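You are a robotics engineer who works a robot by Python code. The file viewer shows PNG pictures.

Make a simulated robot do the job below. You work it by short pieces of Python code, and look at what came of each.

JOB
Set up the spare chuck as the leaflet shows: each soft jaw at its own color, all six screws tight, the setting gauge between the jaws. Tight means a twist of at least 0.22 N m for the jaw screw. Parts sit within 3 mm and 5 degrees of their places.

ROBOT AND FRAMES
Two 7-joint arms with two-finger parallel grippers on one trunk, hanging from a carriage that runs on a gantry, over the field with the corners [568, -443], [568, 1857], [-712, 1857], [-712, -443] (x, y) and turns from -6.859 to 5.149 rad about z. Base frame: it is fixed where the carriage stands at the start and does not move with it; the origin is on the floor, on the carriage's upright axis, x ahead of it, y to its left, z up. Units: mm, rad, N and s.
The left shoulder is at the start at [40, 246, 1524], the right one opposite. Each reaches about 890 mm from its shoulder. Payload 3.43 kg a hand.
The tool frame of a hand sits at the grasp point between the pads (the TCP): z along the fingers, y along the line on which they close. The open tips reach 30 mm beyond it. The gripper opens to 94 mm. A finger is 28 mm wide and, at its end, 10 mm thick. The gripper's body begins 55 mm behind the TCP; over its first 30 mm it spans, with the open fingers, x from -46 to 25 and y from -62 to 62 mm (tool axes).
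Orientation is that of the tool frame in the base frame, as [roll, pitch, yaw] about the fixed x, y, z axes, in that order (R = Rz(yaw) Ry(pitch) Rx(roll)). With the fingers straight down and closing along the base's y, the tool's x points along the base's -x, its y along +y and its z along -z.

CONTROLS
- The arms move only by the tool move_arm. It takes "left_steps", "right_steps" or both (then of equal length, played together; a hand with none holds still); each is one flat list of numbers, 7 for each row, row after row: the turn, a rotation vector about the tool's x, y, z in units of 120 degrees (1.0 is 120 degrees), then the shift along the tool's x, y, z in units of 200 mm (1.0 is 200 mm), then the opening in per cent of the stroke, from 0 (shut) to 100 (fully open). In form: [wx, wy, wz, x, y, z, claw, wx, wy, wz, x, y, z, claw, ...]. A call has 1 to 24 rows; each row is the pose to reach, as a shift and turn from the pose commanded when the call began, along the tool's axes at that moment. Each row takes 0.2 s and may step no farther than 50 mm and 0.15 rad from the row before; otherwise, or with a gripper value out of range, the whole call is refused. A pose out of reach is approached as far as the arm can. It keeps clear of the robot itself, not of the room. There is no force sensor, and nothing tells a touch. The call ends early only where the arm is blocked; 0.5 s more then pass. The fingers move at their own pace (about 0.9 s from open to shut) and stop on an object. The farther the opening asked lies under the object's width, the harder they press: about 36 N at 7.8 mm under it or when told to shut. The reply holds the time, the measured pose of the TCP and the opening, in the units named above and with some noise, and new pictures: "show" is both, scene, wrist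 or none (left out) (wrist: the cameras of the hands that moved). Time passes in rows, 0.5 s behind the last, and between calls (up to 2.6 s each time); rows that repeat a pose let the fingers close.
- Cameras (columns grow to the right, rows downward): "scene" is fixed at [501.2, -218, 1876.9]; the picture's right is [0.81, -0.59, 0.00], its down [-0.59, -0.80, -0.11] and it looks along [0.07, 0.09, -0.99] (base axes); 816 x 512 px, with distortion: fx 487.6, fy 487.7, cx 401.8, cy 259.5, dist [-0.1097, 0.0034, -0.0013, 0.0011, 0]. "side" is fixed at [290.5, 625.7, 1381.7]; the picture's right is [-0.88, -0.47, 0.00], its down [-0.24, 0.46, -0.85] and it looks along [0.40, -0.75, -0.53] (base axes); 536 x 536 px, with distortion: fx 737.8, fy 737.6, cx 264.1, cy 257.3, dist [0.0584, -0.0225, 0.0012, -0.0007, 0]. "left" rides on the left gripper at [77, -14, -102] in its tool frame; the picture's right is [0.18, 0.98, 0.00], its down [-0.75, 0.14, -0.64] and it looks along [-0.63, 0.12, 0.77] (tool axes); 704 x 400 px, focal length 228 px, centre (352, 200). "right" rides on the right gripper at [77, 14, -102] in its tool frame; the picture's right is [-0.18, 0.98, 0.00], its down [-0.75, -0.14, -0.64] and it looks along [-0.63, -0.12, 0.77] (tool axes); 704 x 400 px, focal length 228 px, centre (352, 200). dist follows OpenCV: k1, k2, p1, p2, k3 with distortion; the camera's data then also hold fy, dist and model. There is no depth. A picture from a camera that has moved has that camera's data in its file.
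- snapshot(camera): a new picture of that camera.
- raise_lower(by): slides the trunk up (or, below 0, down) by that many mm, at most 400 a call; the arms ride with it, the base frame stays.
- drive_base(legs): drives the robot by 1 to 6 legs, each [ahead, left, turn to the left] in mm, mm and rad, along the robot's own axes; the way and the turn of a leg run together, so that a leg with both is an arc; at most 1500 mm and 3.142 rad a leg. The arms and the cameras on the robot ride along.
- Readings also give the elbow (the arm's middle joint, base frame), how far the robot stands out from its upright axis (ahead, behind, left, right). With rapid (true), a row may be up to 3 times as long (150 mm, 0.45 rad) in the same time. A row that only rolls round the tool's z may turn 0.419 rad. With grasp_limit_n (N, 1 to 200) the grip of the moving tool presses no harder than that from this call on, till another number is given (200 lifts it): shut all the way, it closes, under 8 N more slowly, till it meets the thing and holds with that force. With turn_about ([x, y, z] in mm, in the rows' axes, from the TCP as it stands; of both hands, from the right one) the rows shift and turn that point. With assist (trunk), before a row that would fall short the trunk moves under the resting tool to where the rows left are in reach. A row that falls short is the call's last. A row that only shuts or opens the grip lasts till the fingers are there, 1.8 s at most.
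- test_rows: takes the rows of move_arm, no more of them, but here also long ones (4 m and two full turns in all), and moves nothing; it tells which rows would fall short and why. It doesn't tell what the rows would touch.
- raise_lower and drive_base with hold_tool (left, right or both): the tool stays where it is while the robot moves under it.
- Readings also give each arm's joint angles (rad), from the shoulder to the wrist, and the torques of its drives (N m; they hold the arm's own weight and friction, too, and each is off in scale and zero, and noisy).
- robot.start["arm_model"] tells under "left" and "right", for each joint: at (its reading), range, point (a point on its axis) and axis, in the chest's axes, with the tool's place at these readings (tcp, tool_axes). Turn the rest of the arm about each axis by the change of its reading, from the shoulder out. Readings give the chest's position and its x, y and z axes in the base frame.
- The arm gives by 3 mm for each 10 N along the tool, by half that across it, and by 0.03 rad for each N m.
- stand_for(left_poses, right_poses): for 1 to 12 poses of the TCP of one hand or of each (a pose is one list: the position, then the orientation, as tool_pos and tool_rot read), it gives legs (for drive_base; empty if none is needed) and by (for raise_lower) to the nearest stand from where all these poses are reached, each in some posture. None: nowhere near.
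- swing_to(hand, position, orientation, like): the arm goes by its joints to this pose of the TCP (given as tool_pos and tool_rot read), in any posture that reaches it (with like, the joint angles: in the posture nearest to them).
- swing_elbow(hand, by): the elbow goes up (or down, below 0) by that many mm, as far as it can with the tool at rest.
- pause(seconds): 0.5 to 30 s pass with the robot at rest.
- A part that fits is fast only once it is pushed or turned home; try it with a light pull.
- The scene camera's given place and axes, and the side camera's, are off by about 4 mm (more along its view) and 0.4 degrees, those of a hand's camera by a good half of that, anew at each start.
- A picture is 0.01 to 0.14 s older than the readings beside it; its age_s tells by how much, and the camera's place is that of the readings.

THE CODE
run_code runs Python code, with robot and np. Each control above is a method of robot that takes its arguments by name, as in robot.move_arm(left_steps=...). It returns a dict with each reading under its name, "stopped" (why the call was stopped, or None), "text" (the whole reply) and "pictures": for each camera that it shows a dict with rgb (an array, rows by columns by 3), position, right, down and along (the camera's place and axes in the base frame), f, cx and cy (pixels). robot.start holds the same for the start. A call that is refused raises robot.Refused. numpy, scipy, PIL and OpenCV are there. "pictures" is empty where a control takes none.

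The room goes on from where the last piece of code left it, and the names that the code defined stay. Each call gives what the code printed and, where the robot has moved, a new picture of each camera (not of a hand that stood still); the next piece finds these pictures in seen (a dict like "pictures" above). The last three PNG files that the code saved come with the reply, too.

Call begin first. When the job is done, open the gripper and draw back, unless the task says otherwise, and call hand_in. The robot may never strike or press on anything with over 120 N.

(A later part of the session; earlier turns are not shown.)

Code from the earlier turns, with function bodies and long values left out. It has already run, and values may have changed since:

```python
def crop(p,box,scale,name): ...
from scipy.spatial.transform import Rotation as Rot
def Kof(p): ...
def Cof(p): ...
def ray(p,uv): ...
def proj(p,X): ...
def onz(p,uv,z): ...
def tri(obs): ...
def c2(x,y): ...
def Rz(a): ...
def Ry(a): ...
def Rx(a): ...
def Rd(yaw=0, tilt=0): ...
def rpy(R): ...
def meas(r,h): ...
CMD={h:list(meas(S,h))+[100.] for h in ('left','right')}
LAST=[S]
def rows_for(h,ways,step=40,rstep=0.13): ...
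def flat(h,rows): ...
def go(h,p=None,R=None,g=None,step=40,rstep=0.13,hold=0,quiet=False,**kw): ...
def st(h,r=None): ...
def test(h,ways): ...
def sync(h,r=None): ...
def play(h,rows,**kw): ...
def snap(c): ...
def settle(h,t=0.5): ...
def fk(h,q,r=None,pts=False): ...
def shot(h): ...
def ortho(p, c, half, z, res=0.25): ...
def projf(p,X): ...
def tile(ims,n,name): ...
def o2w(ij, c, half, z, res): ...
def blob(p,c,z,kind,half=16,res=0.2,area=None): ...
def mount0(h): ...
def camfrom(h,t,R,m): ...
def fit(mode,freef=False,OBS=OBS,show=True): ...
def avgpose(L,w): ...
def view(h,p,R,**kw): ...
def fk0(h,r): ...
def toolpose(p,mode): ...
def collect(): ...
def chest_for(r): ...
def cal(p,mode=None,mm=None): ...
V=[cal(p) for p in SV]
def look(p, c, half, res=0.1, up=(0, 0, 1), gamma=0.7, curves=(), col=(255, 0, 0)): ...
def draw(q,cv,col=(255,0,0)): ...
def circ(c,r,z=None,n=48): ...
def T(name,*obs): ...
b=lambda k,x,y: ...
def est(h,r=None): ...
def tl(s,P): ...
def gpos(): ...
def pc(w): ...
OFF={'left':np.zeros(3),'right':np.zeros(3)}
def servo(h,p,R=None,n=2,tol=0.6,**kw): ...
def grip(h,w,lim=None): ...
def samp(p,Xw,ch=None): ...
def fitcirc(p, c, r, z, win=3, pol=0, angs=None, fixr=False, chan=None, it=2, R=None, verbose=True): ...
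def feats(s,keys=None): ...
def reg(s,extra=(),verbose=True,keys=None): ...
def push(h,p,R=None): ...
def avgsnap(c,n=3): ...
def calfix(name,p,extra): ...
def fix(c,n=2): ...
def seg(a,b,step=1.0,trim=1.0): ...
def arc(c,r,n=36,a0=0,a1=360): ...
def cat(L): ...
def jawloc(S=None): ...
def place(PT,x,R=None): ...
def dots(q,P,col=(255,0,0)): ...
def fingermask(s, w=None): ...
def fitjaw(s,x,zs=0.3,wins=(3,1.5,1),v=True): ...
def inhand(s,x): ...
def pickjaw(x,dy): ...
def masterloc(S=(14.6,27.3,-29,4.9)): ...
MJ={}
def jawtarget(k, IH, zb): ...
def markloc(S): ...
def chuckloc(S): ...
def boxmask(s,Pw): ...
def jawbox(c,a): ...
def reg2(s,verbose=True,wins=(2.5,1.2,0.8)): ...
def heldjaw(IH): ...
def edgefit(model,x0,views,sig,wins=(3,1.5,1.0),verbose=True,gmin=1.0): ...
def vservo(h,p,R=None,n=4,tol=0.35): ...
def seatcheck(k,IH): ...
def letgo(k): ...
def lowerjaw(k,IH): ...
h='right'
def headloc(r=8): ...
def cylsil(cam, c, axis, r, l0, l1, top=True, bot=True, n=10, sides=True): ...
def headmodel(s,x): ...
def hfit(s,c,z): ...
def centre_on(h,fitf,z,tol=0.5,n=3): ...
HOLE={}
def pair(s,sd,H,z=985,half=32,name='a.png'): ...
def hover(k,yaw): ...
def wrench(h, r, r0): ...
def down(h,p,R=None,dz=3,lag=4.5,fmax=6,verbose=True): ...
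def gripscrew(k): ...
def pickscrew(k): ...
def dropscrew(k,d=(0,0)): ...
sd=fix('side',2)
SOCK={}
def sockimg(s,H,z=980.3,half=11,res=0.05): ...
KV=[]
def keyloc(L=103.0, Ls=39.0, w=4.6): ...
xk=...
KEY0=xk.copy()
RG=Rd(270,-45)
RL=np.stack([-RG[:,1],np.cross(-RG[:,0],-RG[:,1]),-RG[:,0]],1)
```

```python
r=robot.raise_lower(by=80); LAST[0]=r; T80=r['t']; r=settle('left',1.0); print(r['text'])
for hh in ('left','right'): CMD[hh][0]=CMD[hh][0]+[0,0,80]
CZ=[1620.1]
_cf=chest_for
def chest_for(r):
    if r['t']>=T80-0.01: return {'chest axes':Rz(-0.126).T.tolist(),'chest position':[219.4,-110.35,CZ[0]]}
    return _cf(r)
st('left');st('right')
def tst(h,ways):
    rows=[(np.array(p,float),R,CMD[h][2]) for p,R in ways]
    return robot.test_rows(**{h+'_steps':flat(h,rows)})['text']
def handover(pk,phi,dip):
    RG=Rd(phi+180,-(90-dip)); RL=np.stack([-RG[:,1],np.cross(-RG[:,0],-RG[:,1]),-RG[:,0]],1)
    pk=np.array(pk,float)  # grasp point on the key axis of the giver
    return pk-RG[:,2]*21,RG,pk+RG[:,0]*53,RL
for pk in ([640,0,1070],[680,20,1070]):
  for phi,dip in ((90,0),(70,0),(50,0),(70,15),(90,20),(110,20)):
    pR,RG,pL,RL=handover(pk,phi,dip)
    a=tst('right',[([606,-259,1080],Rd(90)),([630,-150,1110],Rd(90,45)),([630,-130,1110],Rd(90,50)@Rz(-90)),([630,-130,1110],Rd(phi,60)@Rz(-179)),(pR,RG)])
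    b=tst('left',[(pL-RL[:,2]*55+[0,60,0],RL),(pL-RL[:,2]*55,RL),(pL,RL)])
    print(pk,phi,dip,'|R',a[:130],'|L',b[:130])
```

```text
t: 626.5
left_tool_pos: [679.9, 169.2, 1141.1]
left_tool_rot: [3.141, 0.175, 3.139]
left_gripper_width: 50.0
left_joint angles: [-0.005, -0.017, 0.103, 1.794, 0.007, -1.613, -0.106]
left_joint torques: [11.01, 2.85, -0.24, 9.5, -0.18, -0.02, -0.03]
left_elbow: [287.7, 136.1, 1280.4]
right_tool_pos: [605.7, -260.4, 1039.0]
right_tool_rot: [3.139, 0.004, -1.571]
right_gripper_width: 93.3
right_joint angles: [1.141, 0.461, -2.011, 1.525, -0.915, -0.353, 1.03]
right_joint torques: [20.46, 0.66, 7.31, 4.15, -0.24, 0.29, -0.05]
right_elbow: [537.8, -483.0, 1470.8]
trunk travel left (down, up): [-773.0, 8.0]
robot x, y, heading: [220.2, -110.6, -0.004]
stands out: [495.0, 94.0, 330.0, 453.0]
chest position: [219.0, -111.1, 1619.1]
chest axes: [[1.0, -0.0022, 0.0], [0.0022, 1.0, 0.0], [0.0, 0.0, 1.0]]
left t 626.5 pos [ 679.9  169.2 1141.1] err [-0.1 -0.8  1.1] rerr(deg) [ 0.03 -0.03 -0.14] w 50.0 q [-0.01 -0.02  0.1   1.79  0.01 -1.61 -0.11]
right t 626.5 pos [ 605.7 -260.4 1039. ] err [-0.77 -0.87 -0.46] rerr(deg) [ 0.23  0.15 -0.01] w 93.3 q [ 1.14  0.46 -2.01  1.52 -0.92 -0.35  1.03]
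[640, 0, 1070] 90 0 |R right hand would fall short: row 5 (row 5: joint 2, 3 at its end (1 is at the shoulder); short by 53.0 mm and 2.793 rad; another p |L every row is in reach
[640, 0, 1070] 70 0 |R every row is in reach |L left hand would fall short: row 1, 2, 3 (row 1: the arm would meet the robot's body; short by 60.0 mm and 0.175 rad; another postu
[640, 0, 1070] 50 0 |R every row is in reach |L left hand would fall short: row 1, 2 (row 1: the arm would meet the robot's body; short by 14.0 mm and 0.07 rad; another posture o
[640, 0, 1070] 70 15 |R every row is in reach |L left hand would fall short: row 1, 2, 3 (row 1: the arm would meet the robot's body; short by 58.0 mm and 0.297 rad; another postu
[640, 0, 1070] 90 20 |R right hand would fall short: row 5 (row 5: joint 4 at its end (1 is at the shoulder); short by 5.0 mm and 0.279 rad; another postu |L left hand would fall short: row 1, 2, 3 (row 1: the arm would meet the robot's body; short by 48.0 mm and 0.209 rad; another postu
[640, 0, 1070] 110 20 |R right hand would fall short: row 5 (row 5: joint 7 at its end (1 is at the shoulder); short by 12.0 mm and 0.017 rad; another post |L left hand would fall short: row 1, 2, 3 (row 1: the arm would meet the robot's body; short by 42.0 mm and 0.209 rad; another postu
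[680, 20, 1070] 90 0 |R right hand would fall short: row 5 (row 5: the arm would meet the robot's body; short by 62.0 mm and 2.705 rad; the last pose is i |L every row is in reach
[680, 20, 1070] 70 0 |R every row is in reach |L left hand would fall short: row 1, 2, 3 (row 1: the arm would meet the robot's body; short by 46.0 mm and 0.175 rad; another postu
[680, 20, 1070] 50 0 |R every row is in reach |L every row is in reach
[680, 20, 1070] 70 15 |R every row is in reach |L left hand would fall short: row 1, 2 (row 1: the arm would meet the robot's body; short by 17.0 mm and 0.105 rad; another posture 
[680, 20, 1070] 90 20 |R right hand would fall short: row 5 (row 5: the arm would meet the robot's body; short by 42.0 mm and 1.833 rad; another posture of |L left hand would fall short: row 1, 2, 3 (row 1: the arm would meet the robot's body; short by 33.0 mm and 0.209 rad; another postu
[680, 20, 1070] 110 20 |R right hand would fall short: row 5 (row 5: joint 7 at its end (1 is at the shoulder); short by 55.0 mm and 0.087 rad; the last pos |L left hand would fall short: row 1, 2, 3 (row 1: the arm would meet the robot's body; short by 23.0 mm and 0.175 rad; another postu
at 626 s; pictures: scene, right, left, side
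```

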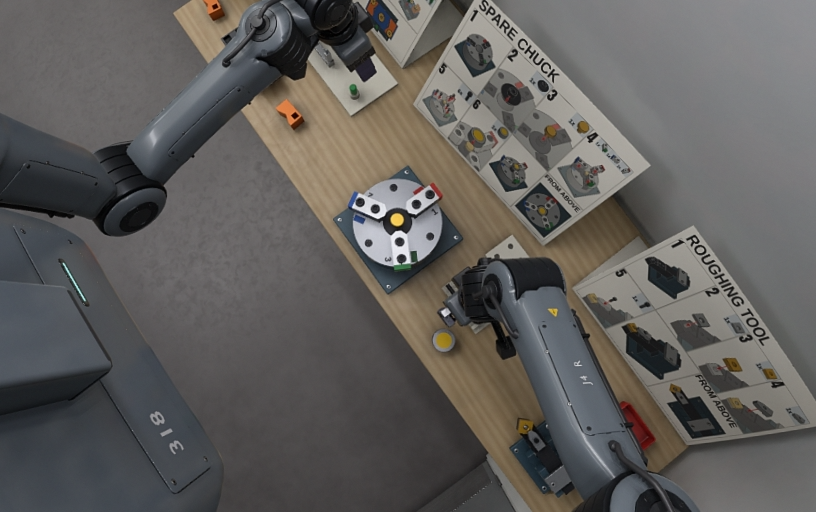

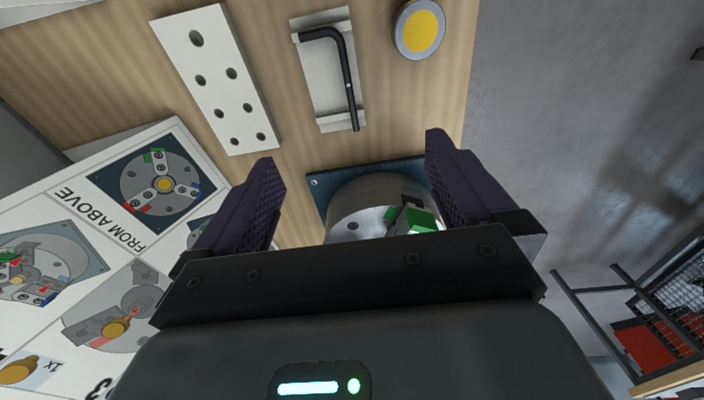

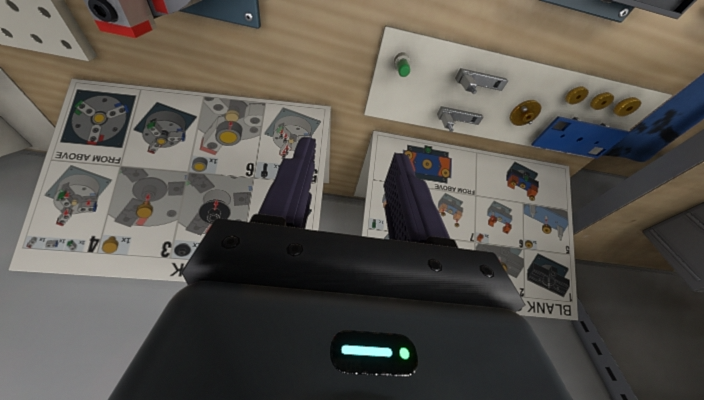

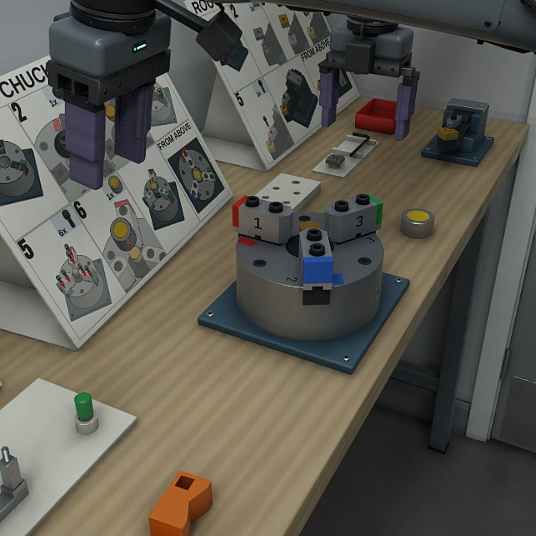

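```python
for k,H in HOLE.items():
    p=[H[0],H[1],1075]; p2=[H[0],H[1],1062]
    ys=[0,60,120,150,180]
    a=tst('left',[([H[0],H[1],1090],Rd(0))]+[(p,Rd(y)) for y in ys])
    ys=[0,120,60,0,-60,-120,-180,-210,-240]
    b=tst('left',[([H[0],H[1],1090],Rd(0))]+[(p2,Rd(y)) for y in ys])
    print(k,'|',a[:150],'|',b[:150])
```

```text
red_o | every row is in reach | every row is in reach
red_i | every row is in reach | every row is in reach
blue_o | every row is in reach | every row is in reach
blue_i | every row is in reach | every row is in reach
green_o | left hand would fall short: row 4, 5, 6 (row 4: the arm would meet the other arm; short by 0.0 mm and 0.628 rad; another posture of the arm reaches th | left hand would fall short: row 3, 4 (row 3: the arm would meet the other arm; short by 0.0 mm and 0.262 rad; another posture of the arm reaches the l
green_i | every row is in reach | every row is in reach
at 626 s; pictures: scene, side
```

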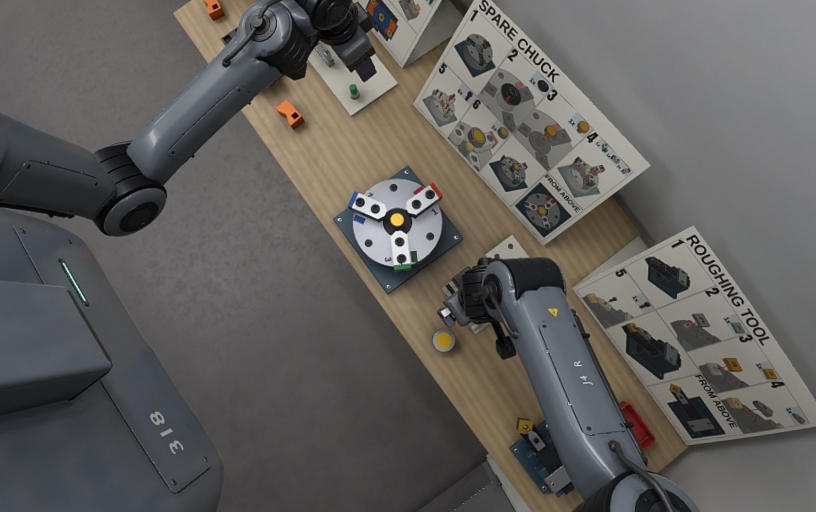

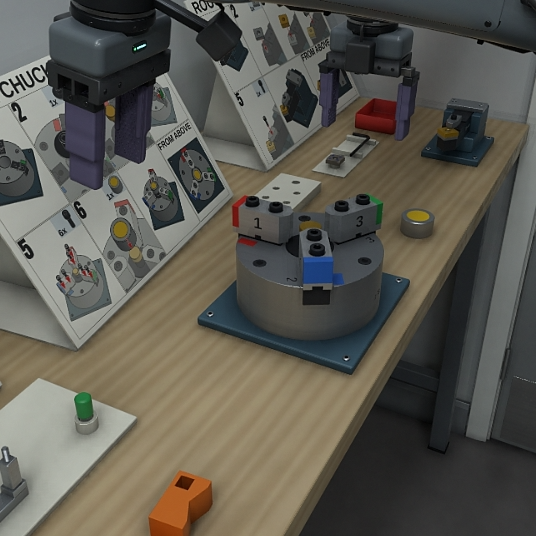

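```python
h='right'
go(h,[606.1,-259.5,960]+OFF[h],Rd(90),g=pc(26),quiet=True)
servo(h,[606.1,-259.5,915],Rd(89.9))
s=fingermask(cal(shot(h)))
fk_=lambda s,x0,sg=[3,3,0.01,2]:edgefit(lambda x:place(keyloc(*KEY0[4:]),x),x0,[fingermask(s)],sg,wins=(2.5,1.2,1))
x=fk_(s,KEY0[:4]); assert np.linalg.norm(x[:2]-KEY0[:2])<2.5
assert down(h,[606.1,-259.5,887.5],dz=4)
def keypt(s):
    x=fk_(s,KEY0[:4]); return x[:3]+Rz(x[3])@[63.2,0,0]
s,c=centre_on(h,keypt,887.2,tol=0.6,n=2)
grip(h,0,lim=200)
s1=cal(shot(h)); x1=fk_(s1,KEY0[:4]); print(s1['R'].T@(x1[:3]-s1['t']))
go(h,CMD[h][0]+[0,0,40],step=10,quiet=True)
s2=cal(shot(h)); x2=fk_(s2,np.r_[x1[:3]+s2['t']-s1['t'],x1[3]]); print(s2['R'].T@(x2[:3]-s2['t']))
tile([dots(look(v,x[:3]+[10,40,0],65,0.17),place(keyloc(*KEY0[4:]),x)[0])['rgb'] for v,x in ((s1,x1),(s2,x2))],2,'a.png')
```

```text
right at [ 605.96 -259.85  915.1 ] err [-0.14 -0.35  0.1 ] rot [-0.12  0.04 -0.08] w 51.4
fit [ 605.95 -322.91  865.95   89.77] n 115 of 118 inl 108
down at [ 606.48 -258.7   888.18] err [0.38 0.8  0.68] F [-0.34  0.28  0.98]
fit [ 604.94 -322.49  865.95   89.82] n 116 of 118 inl 105
 off [-0.77 -0.81 -1.05]
fit [ 605.63 -323.43  865.95   89.76] n 114 of 118 inl 99
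 off [-0.44  0.03 -0.01]
width 7.6
fit [ 605.52 -322.79  865.95   89.79] n 51 of 118 inl 44
[62.49  0.33 22.43]
fit [ 604.9  -320.84  906.64   89.9 ] n 59 of 118 inl 41
[62.62  0.18 22.3 ]
at 642 s; pictures: scene, right, side, a.png
```

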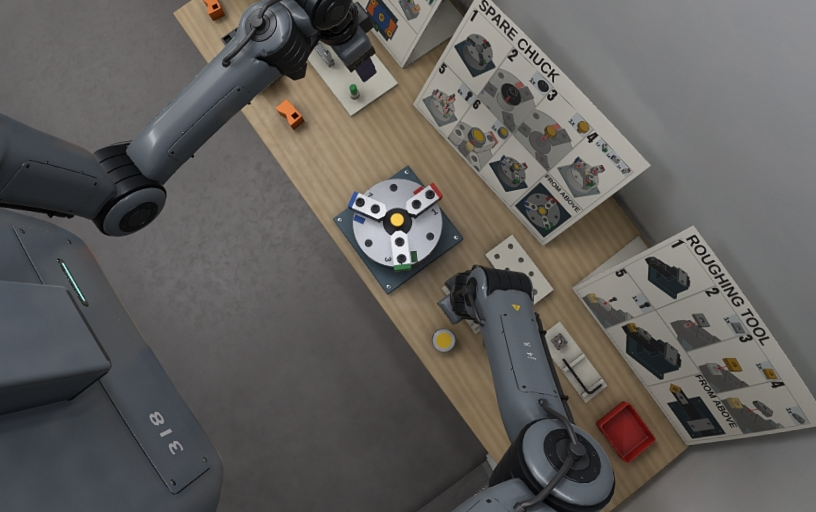

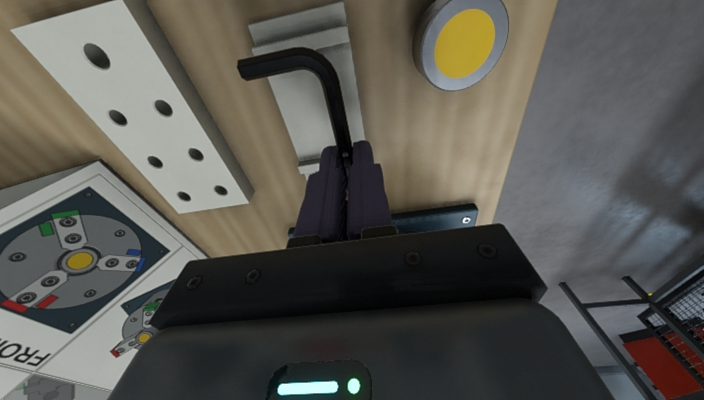

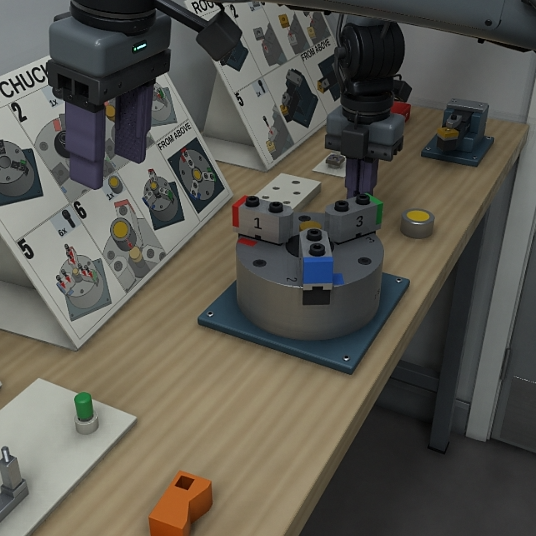

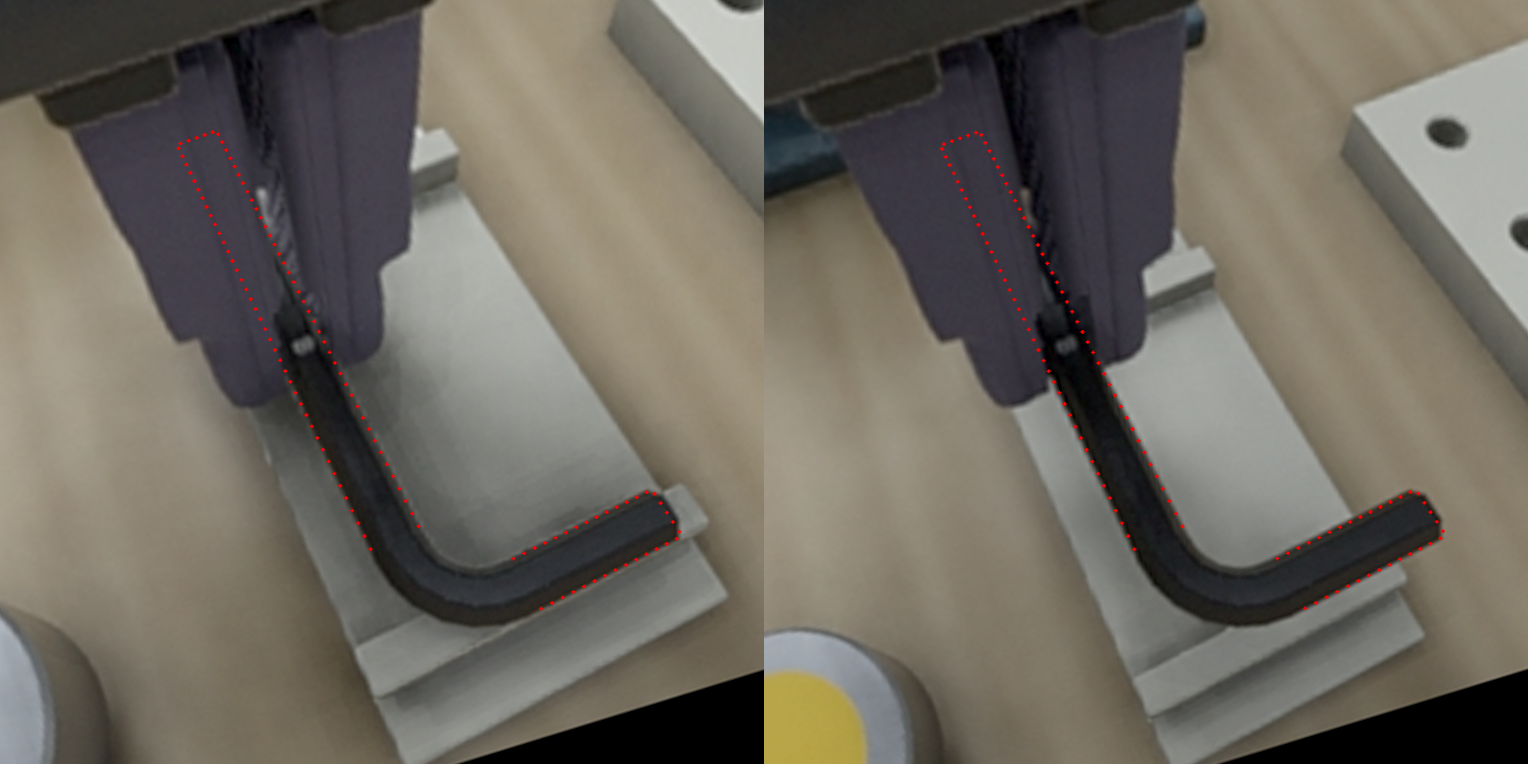

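```python
PICK=(s1['t'].copy(),s1['R'].copy()); KR=np.array([62.6,0.2,22.3]); KREF=s2
pR,RG,pL,RL=handover([680,20,1070],50,0)
go('left',[690,200,1160],Rd(-20,5),quiet=True)
WAY=[([606,-259,1080],Rd(90)),([630,-170,1120],Rd(90,45)),([630,-150,1130],Rd(90,50)@Rz(-90)),([630,-130,1130],Rd(50,60)@Rz(-179)),(pR+[-20,-30,30],RG),(pR,RG)]
t=tst('right',WAY); print(t); assert 'every row' in t
for p,R in WAY:
    go(h,p,R,step=35); print('  elbow',LAST[0]['right_elbow'], 'wrist',np.array(fk(h,LAST[0][h+'_joint angles'],pts=True)[2][4:6]).round())
```

```text
every row is in reach
right t 644.1 pos [ 604.9 -259.  1080. ] err [-1.1  0.   0. ] rerr(deg) [ 0.    0.15 -0.13] w 7.6 q [ 1.19  0.51 -1.95  1.64 -1.02 -0.37  1.1 ]
  elbow [538.8, -497.3, 1491.6] wrist [[ 630. -270. 1343.]
 [ 605. -257. 1270.]]
right t 646.0 pos [ 630.1 -169.4 1119.8] err [ 0.1  0.6 -0.2] rerr(deg) [-0.25 -0.02 -0.04] w 7.6 q [ 1.03  0.7  -1.81  1.62 -0.42  0.13  0.75]
  elbow [493.0, -554.3, 1474.4] wrist [[ 623. -354. 1316.]
 [ 630. -304. 1255.]]
right t 649.1 pos [ 629.3 -151.2 1130. ] err [-0.7 -1.2  0. ] rerr(deg) [-0.06  0.11 -0.11] w 7.6 q [ 1.22  0.63 -2.13  1.63 -0.12  0.21 -0.65]
  elbow [525.4, -533.0, 1502.2] wrist [[ 616. -348. 1307.]
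 [ 629. -296. 1250.]]
right t 651.6 pos [ 627.5 -131.8 1129.9] err [-2.5 -1.8 -0.1] rerr(deg) [-0.02  0.15 -0.11] w 7.6 q [ 0.99  0.62 -2.17  1.77  0.52 -0.4  -2.07]
  elbow [492.7, -533.0, 1446.9] wrist [[ 499. -326. 1248.]
 [ 524. -255. 1225.]]
right t 653.2 pos [ 645.9  -25.2 1101. ] err [-0.6   0.89  1.  ] rerr(deg) [-0.15  0.07 -0.01] w 7.6 q [ 0.6   0.19 -2.04  1.03  1.01  0.07 -2.09]
  elbow [438.5, -393.3, 1333.9] wrist [[ 471. -227. 1104.]
 [ 525. -170. 1101.]]
right t 654.1 pos [ 666.     4.8 1071.4] err [-0.5   0.89  1.4 ] rerr(deg) [-0.04  0.03  0.1 ] w 7.6 q [ 0.5  -0.01 -1.95  0.64  0.97  0.22 -1.98]
  elbow [409.0, -327.6, 1319.5] wrist [[ 483. -189. 1077.]
 [ 544. -140. 1070.]]
at 654 s; pictures: scene, right, left, side
```

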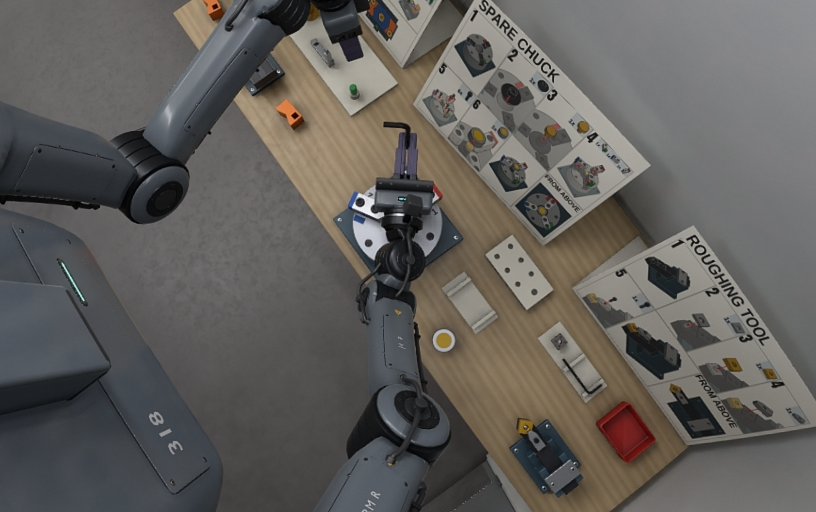

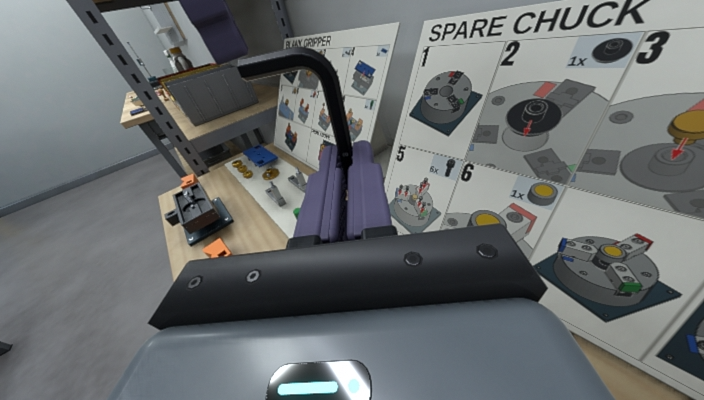

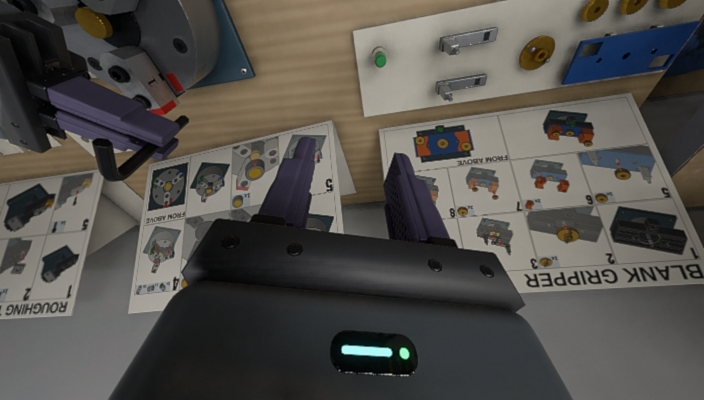

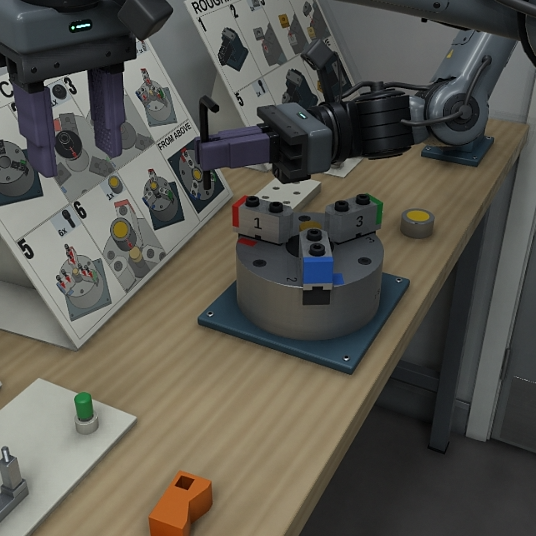

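```python
def keysil(cam,c,Rk,r=4.05,l0=14,l1=103.5,short=True,n=40):
    L=[cylsil(cam,c,Rk[:,0],r,l0,l1,top=False,bot=False,n=n)]
    if short: L.append(cylsil(cam,c,-Rk[:,1],r,14,39.5,top=False,bot=False,n=14))
    return cat(L)
def keyfromright():
    t,R=est('right'); return t+R@KR,R@np.diag([-1.,1,-1])
c,Rk=keyfromright(); print(c,Rk)
h='left'
pa=c+[0,0,48]
t=tst('left',[(pa+[0,70,10],RL),(pa,RL),(c+[0,0,-11],RL)]); print(t); assert 'every row' in t
go(h,pa+[0,70,10],RL,g=pc(30),quiet=True)
servo(h,pa,RL)
sl=cal(shot('left')); sr=cal(shot('right')); sd=fix('side',2); c,Rk=keyfromright()
ims=[dots(look(v,c+[-10,10,-35],70,0.24),keysil(v['position'],c,Rk)[0])['rgb'] for v in (sl,sr,sd)]
tile(ims,3,'a.png')
```

```text
[ 680.56   21.86 1133.21] [[-0.    0.77 -0.64]
 [-0.   -0.64 -0.77]
 [-1.   -0.    0.  ]]
left hand would fall short: row 2 (row 2: the arm would meet the robot's body; short by 9.0 mm and 0.0 rad; another posture of the arm reaches the last pose; with assist the robot looks for a place from which the rows are in reach)
Traceback (most recent call last):
  File "code79", line 11, in <module>
    t=tst('left',[(pa+[0,70,10],RL),(pa,RL),(c+[0,0,-11],RL)]); print(t); assert 'every row' in t
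                                                                                 ^^^^^^^^^^^^^^^^
AssertionError
at 654 s; pictures: scene, side
```

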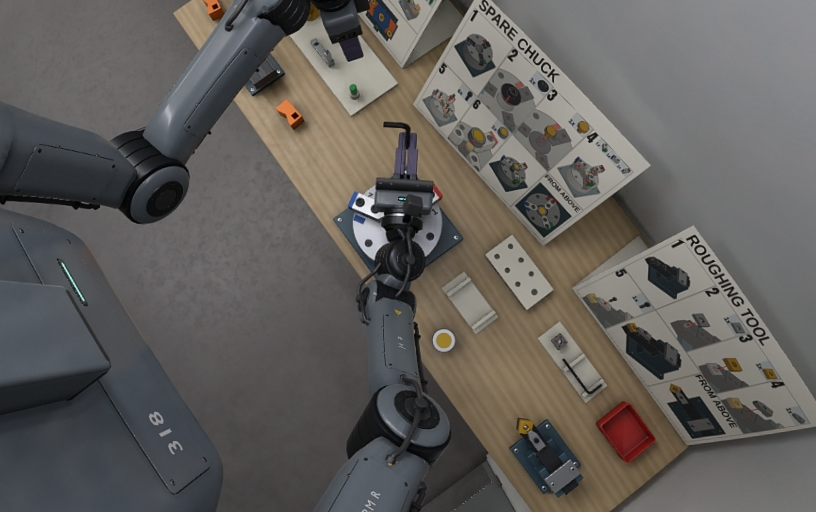

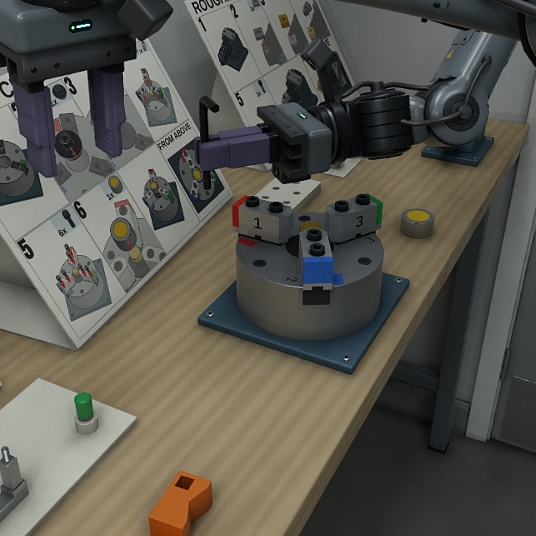

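```python
go('right',pR+[2,2,-12])
c,Rk=keyfromright(); pa=c+[0,0,44]
t=tst('left',[(pa+[10,70,5],RL),(pa,RL),(c+[0,0,-11],RL)]); print(t); assert 'every row' in t
go(h,pa+[10,70,5],RL,g=pc(30),quiet=True)
servo(h,pa,RL)
sl=cal(shot('left')); sr=cal(shot('right')); sd=fix('side',2); c,Rk=keyfromright()
ims=[dots(look(v,c+[-10,10,-35],70,0.24),keysil(v['position'],c,Rk)[0])['rgb'] for v in (sl,sr,sd)]
tile(ims,3,'a.png')
```

```text
right t 654.8 pos [ 667.5    7.  1058.5] err [-1.    1.09  0.5 ] rerr(deg) [-0.08  0.07 -0.  ] w 7.6 q [ 0.45 -0.09 -1.89  0.46  0.96  0.32 -1.94]
every row is in reach
left at [ 681.82   23.6  1165.6 ] err [-0.42 -0.34  0.23] rot [-0.   -0.2   0.01] w 30.0
at 659 s; pictures: scene, right, left, side, a.png
```

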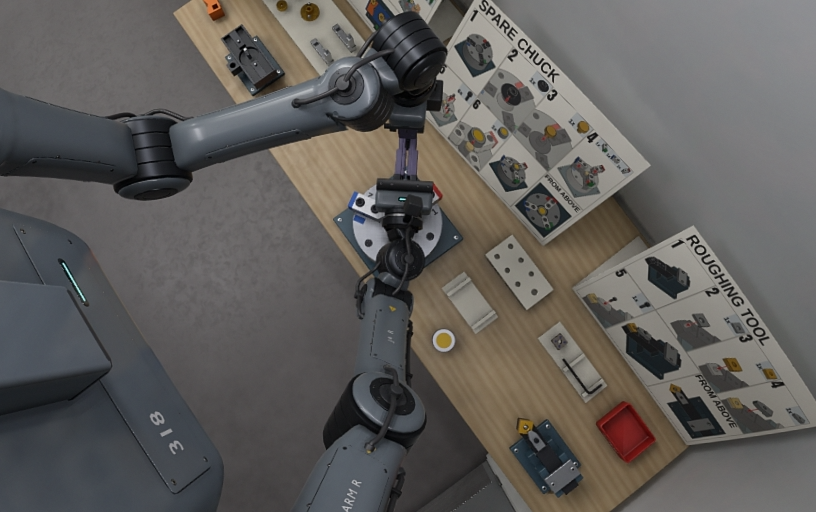

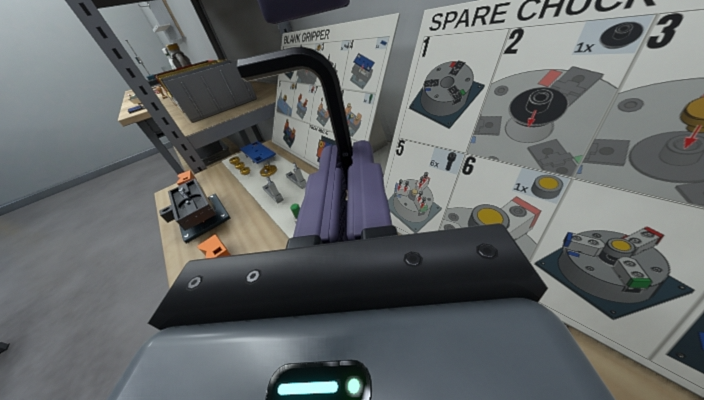

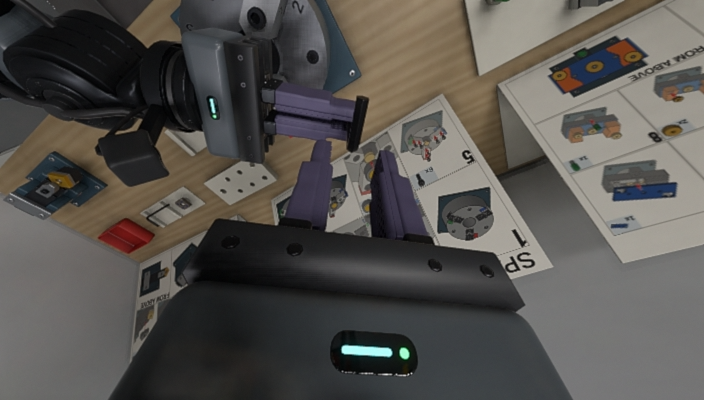

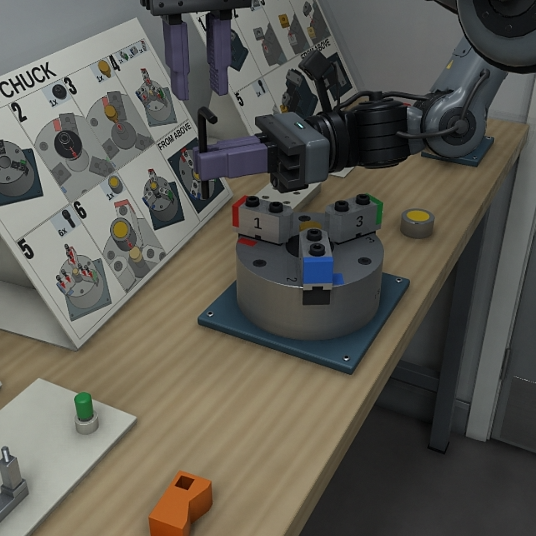

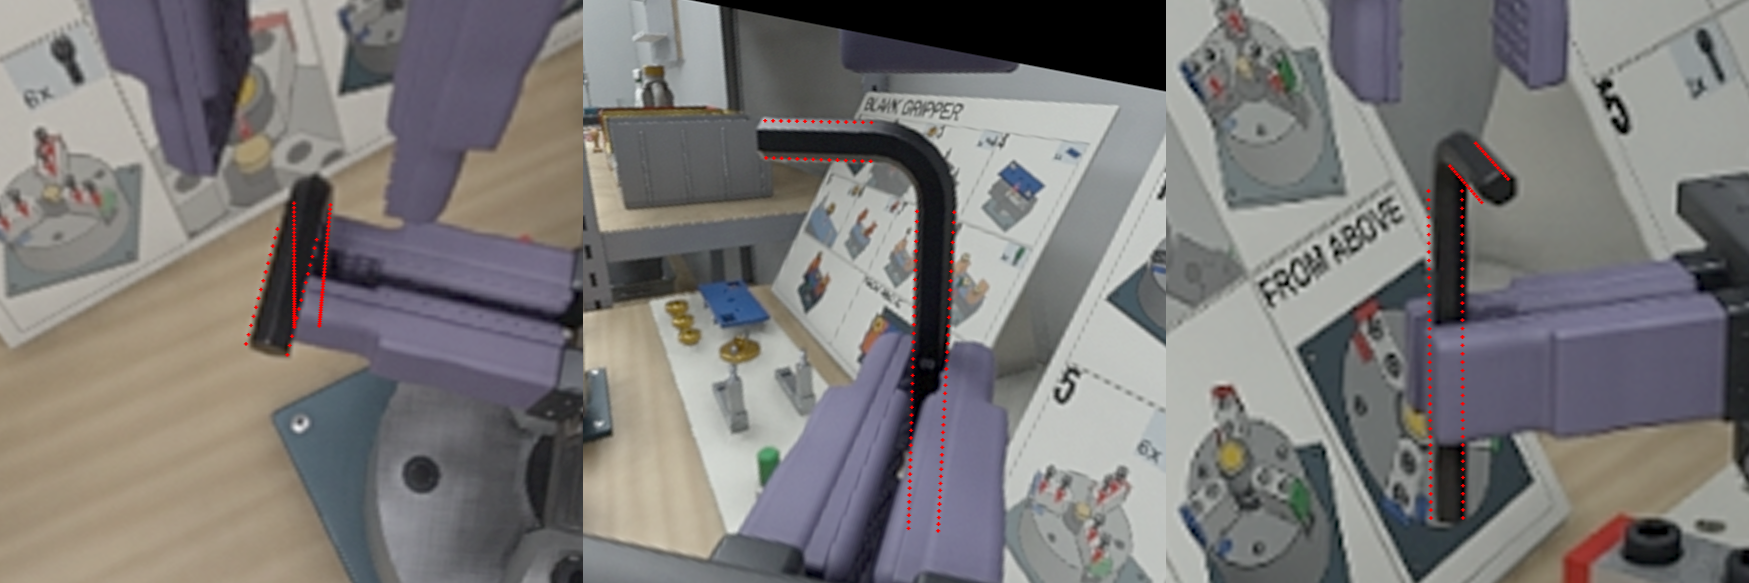

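```python
assert down(h,c+[0,0,-10.5],RL,dz=8)
servo(h,c+[0,0,-10.5],RL,tol=0.4)
def hview():
    sl=cal(shot('left')); sr=cal(shot('right')); sd=fix('side',2); c,Rk=keyfromright()
    ims=[]
    for v in (sl,sr,sd):
        q=dots(look(v,c+[-10,10,-25],50,0.17),keysil(v['position'],c,Rk)[0])
        w=sl['r']['left_gripper_width']/2
        draw(q,tl(sl,[[0,0,-20],[0,0,95]]),(0,255,0))
        for sg in (1,-1): draw(q,tl(sl,[[14,sg*w,0],[14,sg*w,30],[-14,sg*w,30],[-14,sg*w,0]]),(0,255,255))
        ims.append(q['rgb'])
    tile(ims,3,'a.png'); print('corner in left frame',sl['R'].T@(c-sl['t']),np.degrees(Rot.from_matrix(sl['R'].T@Rk@KL_R.T).as_rotvec()))
    return sl,sr,sd
KL_R=np.array([[0,-1,0],[0,0,-1],[1,0,0.]])
sl,sr,sd=hview()
```

```text
down at [ 682.84   24.48 1112.44] err [0.95 0.66 1.18] F [ 2.09  0.25 -0.34]
left at [ 681.79   24.45 1111.48] err [-0.09  0.63  0.22] rot [ 0.01 -0.25 -0.03] w 30.0
corner in left frame [ -0.8   -0.37 -10.84] [ 0.33  0.13 -0.01]
at 666 s; pictures: scene, left, side, a.png
```

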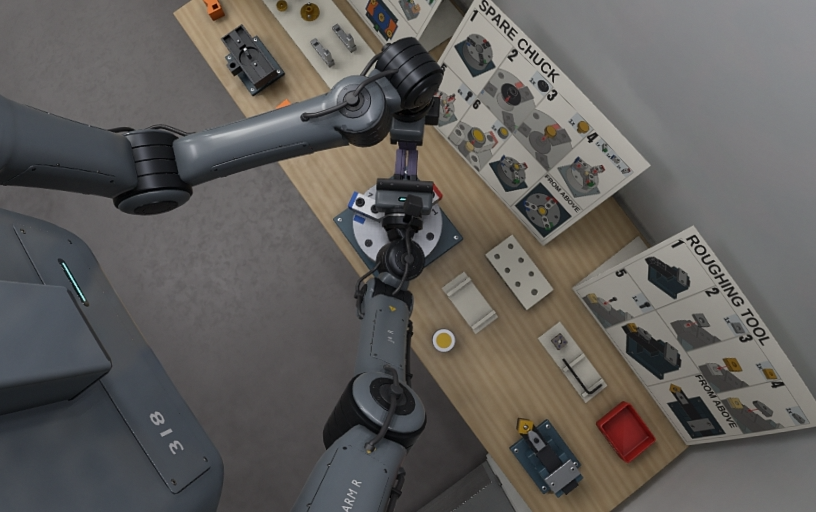

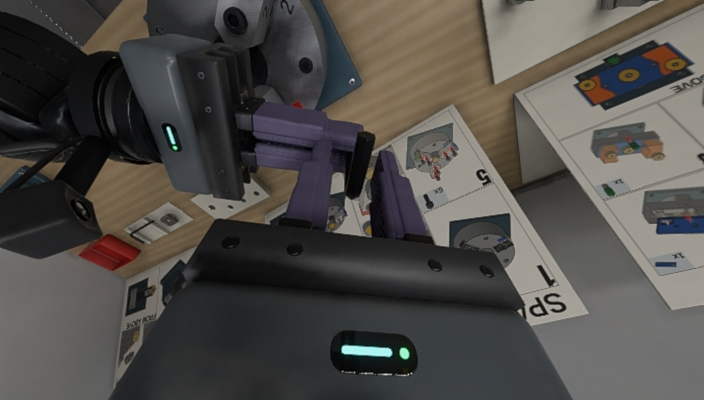

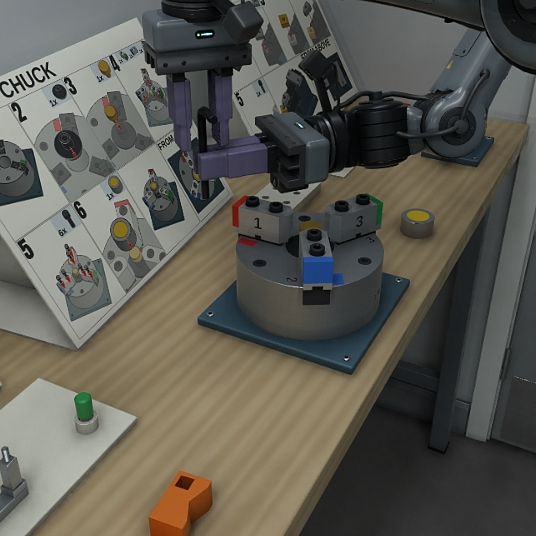

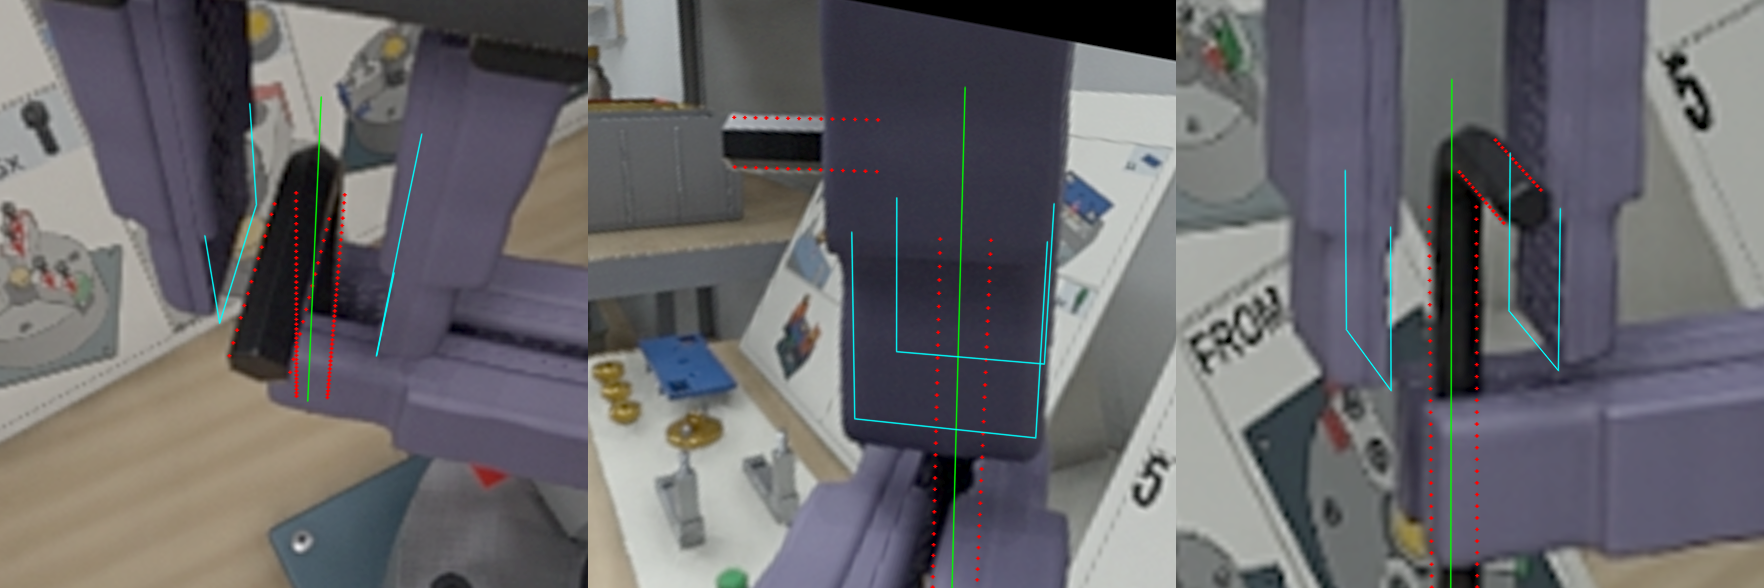

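```python
go(h,CMD[h][0]+RL@[-0.5,-0.3,0],quiet=True)
r=grip('left',0,lim=200); assert 5.5<r['left_gripper_width']<8.5
settle('left'); HO=dict(left=est('left'),right=est('right')); st('left'); st('right')
grip('right',40)
go('right',CMD['right'][0]-RG[:,2]*60,step=20)
sl=cal(shot('left')); sr=cal(shot('right')); sd=fix('side',2)
KL=np.array([0,0,-10.8])
ims=[]
for v in (sl,sr,sd):
    c=tl(sl,KL); q=dots(look(v,c+[-5,5,-55],60,0.2),keysil(v['position'],c,sl['R']@KL_R)[0]); ims.append(q['rgb'])
tile(ims,3,'a.png')
```

```text
width 11.7
Traceback (most recent call last):
  File "code82", line 3, in <module>
    r=grip('left',0,lim=200); assert 5.5<r['left_gripper_width']<8.5
                                     ^^^^^^^^^^^^^^^^^^^^^^^^^^^^^^^
AssertionError
at 668 s; pictures: scene, right, left, side
```

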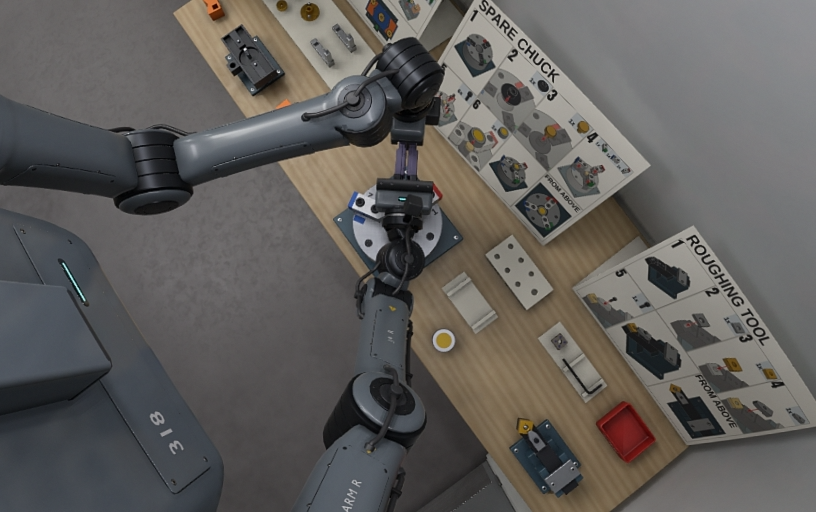

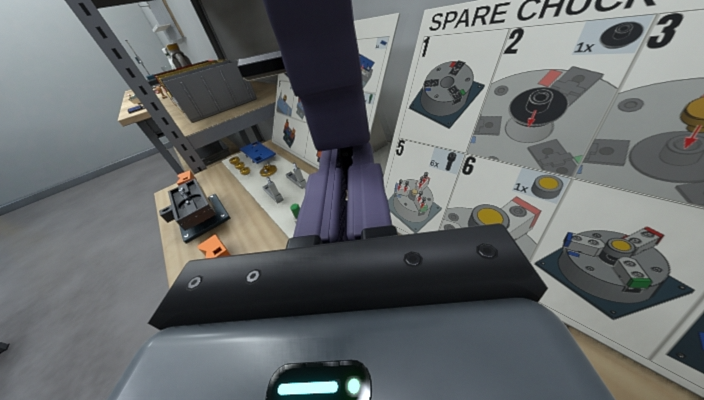

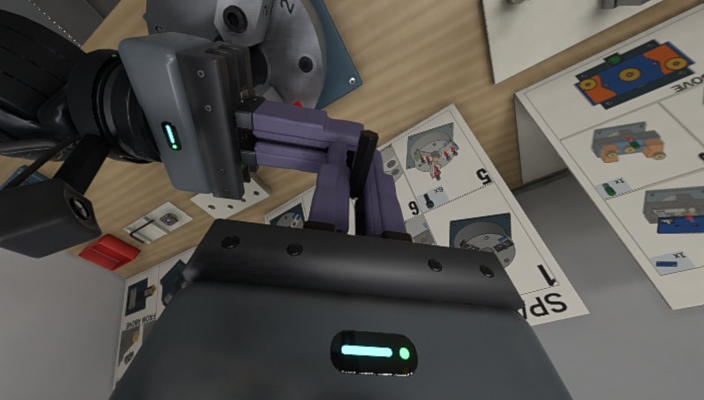

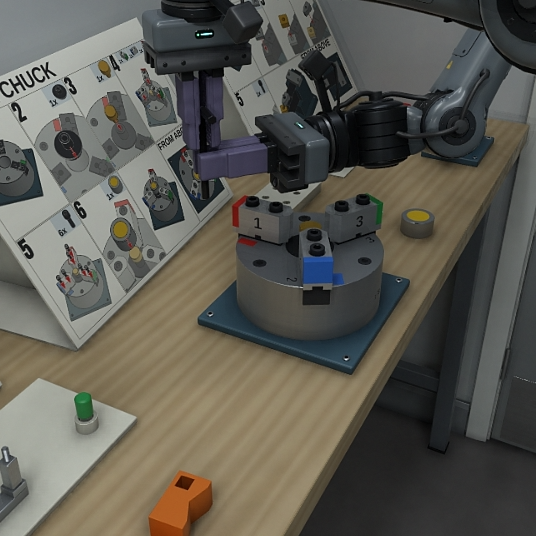

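```python
for i in range(3):
    r=settle('left',0.6); print(r['left_gripper_width'],r['right_gripper_width'],r['left_joint torques'],r['right_joint torques'])
sl,sr,sd=hview()
```

```text
11.7 7.6 [13.33, -1.32, 0.21, 9.33, -0.2, -0.19, -0.02] [13.56, -4.6, 3.87, 3.91, 2.42, 0.78, -0.06]
11.7 7.6 [13.6, -1.04, -0.09, 9.58, -0.17, -0.14, -0.02] [13.66, -4.44, 3.83, 4.09, 2.41, 0.81, -0.06]
11.7 7.6 [13.3, -1.06, 0.16, 9.69, -0.18, -0.14, 0.04] [13.71, -4.59, 3.76, 3.96, 2.4, 0.78, -0.04]
corner in left frame [  0.1   -0.17 -11.61] [ 0.32  0.2  -0.05]
at 670 s; pictures: scene, right, side, a.png
```

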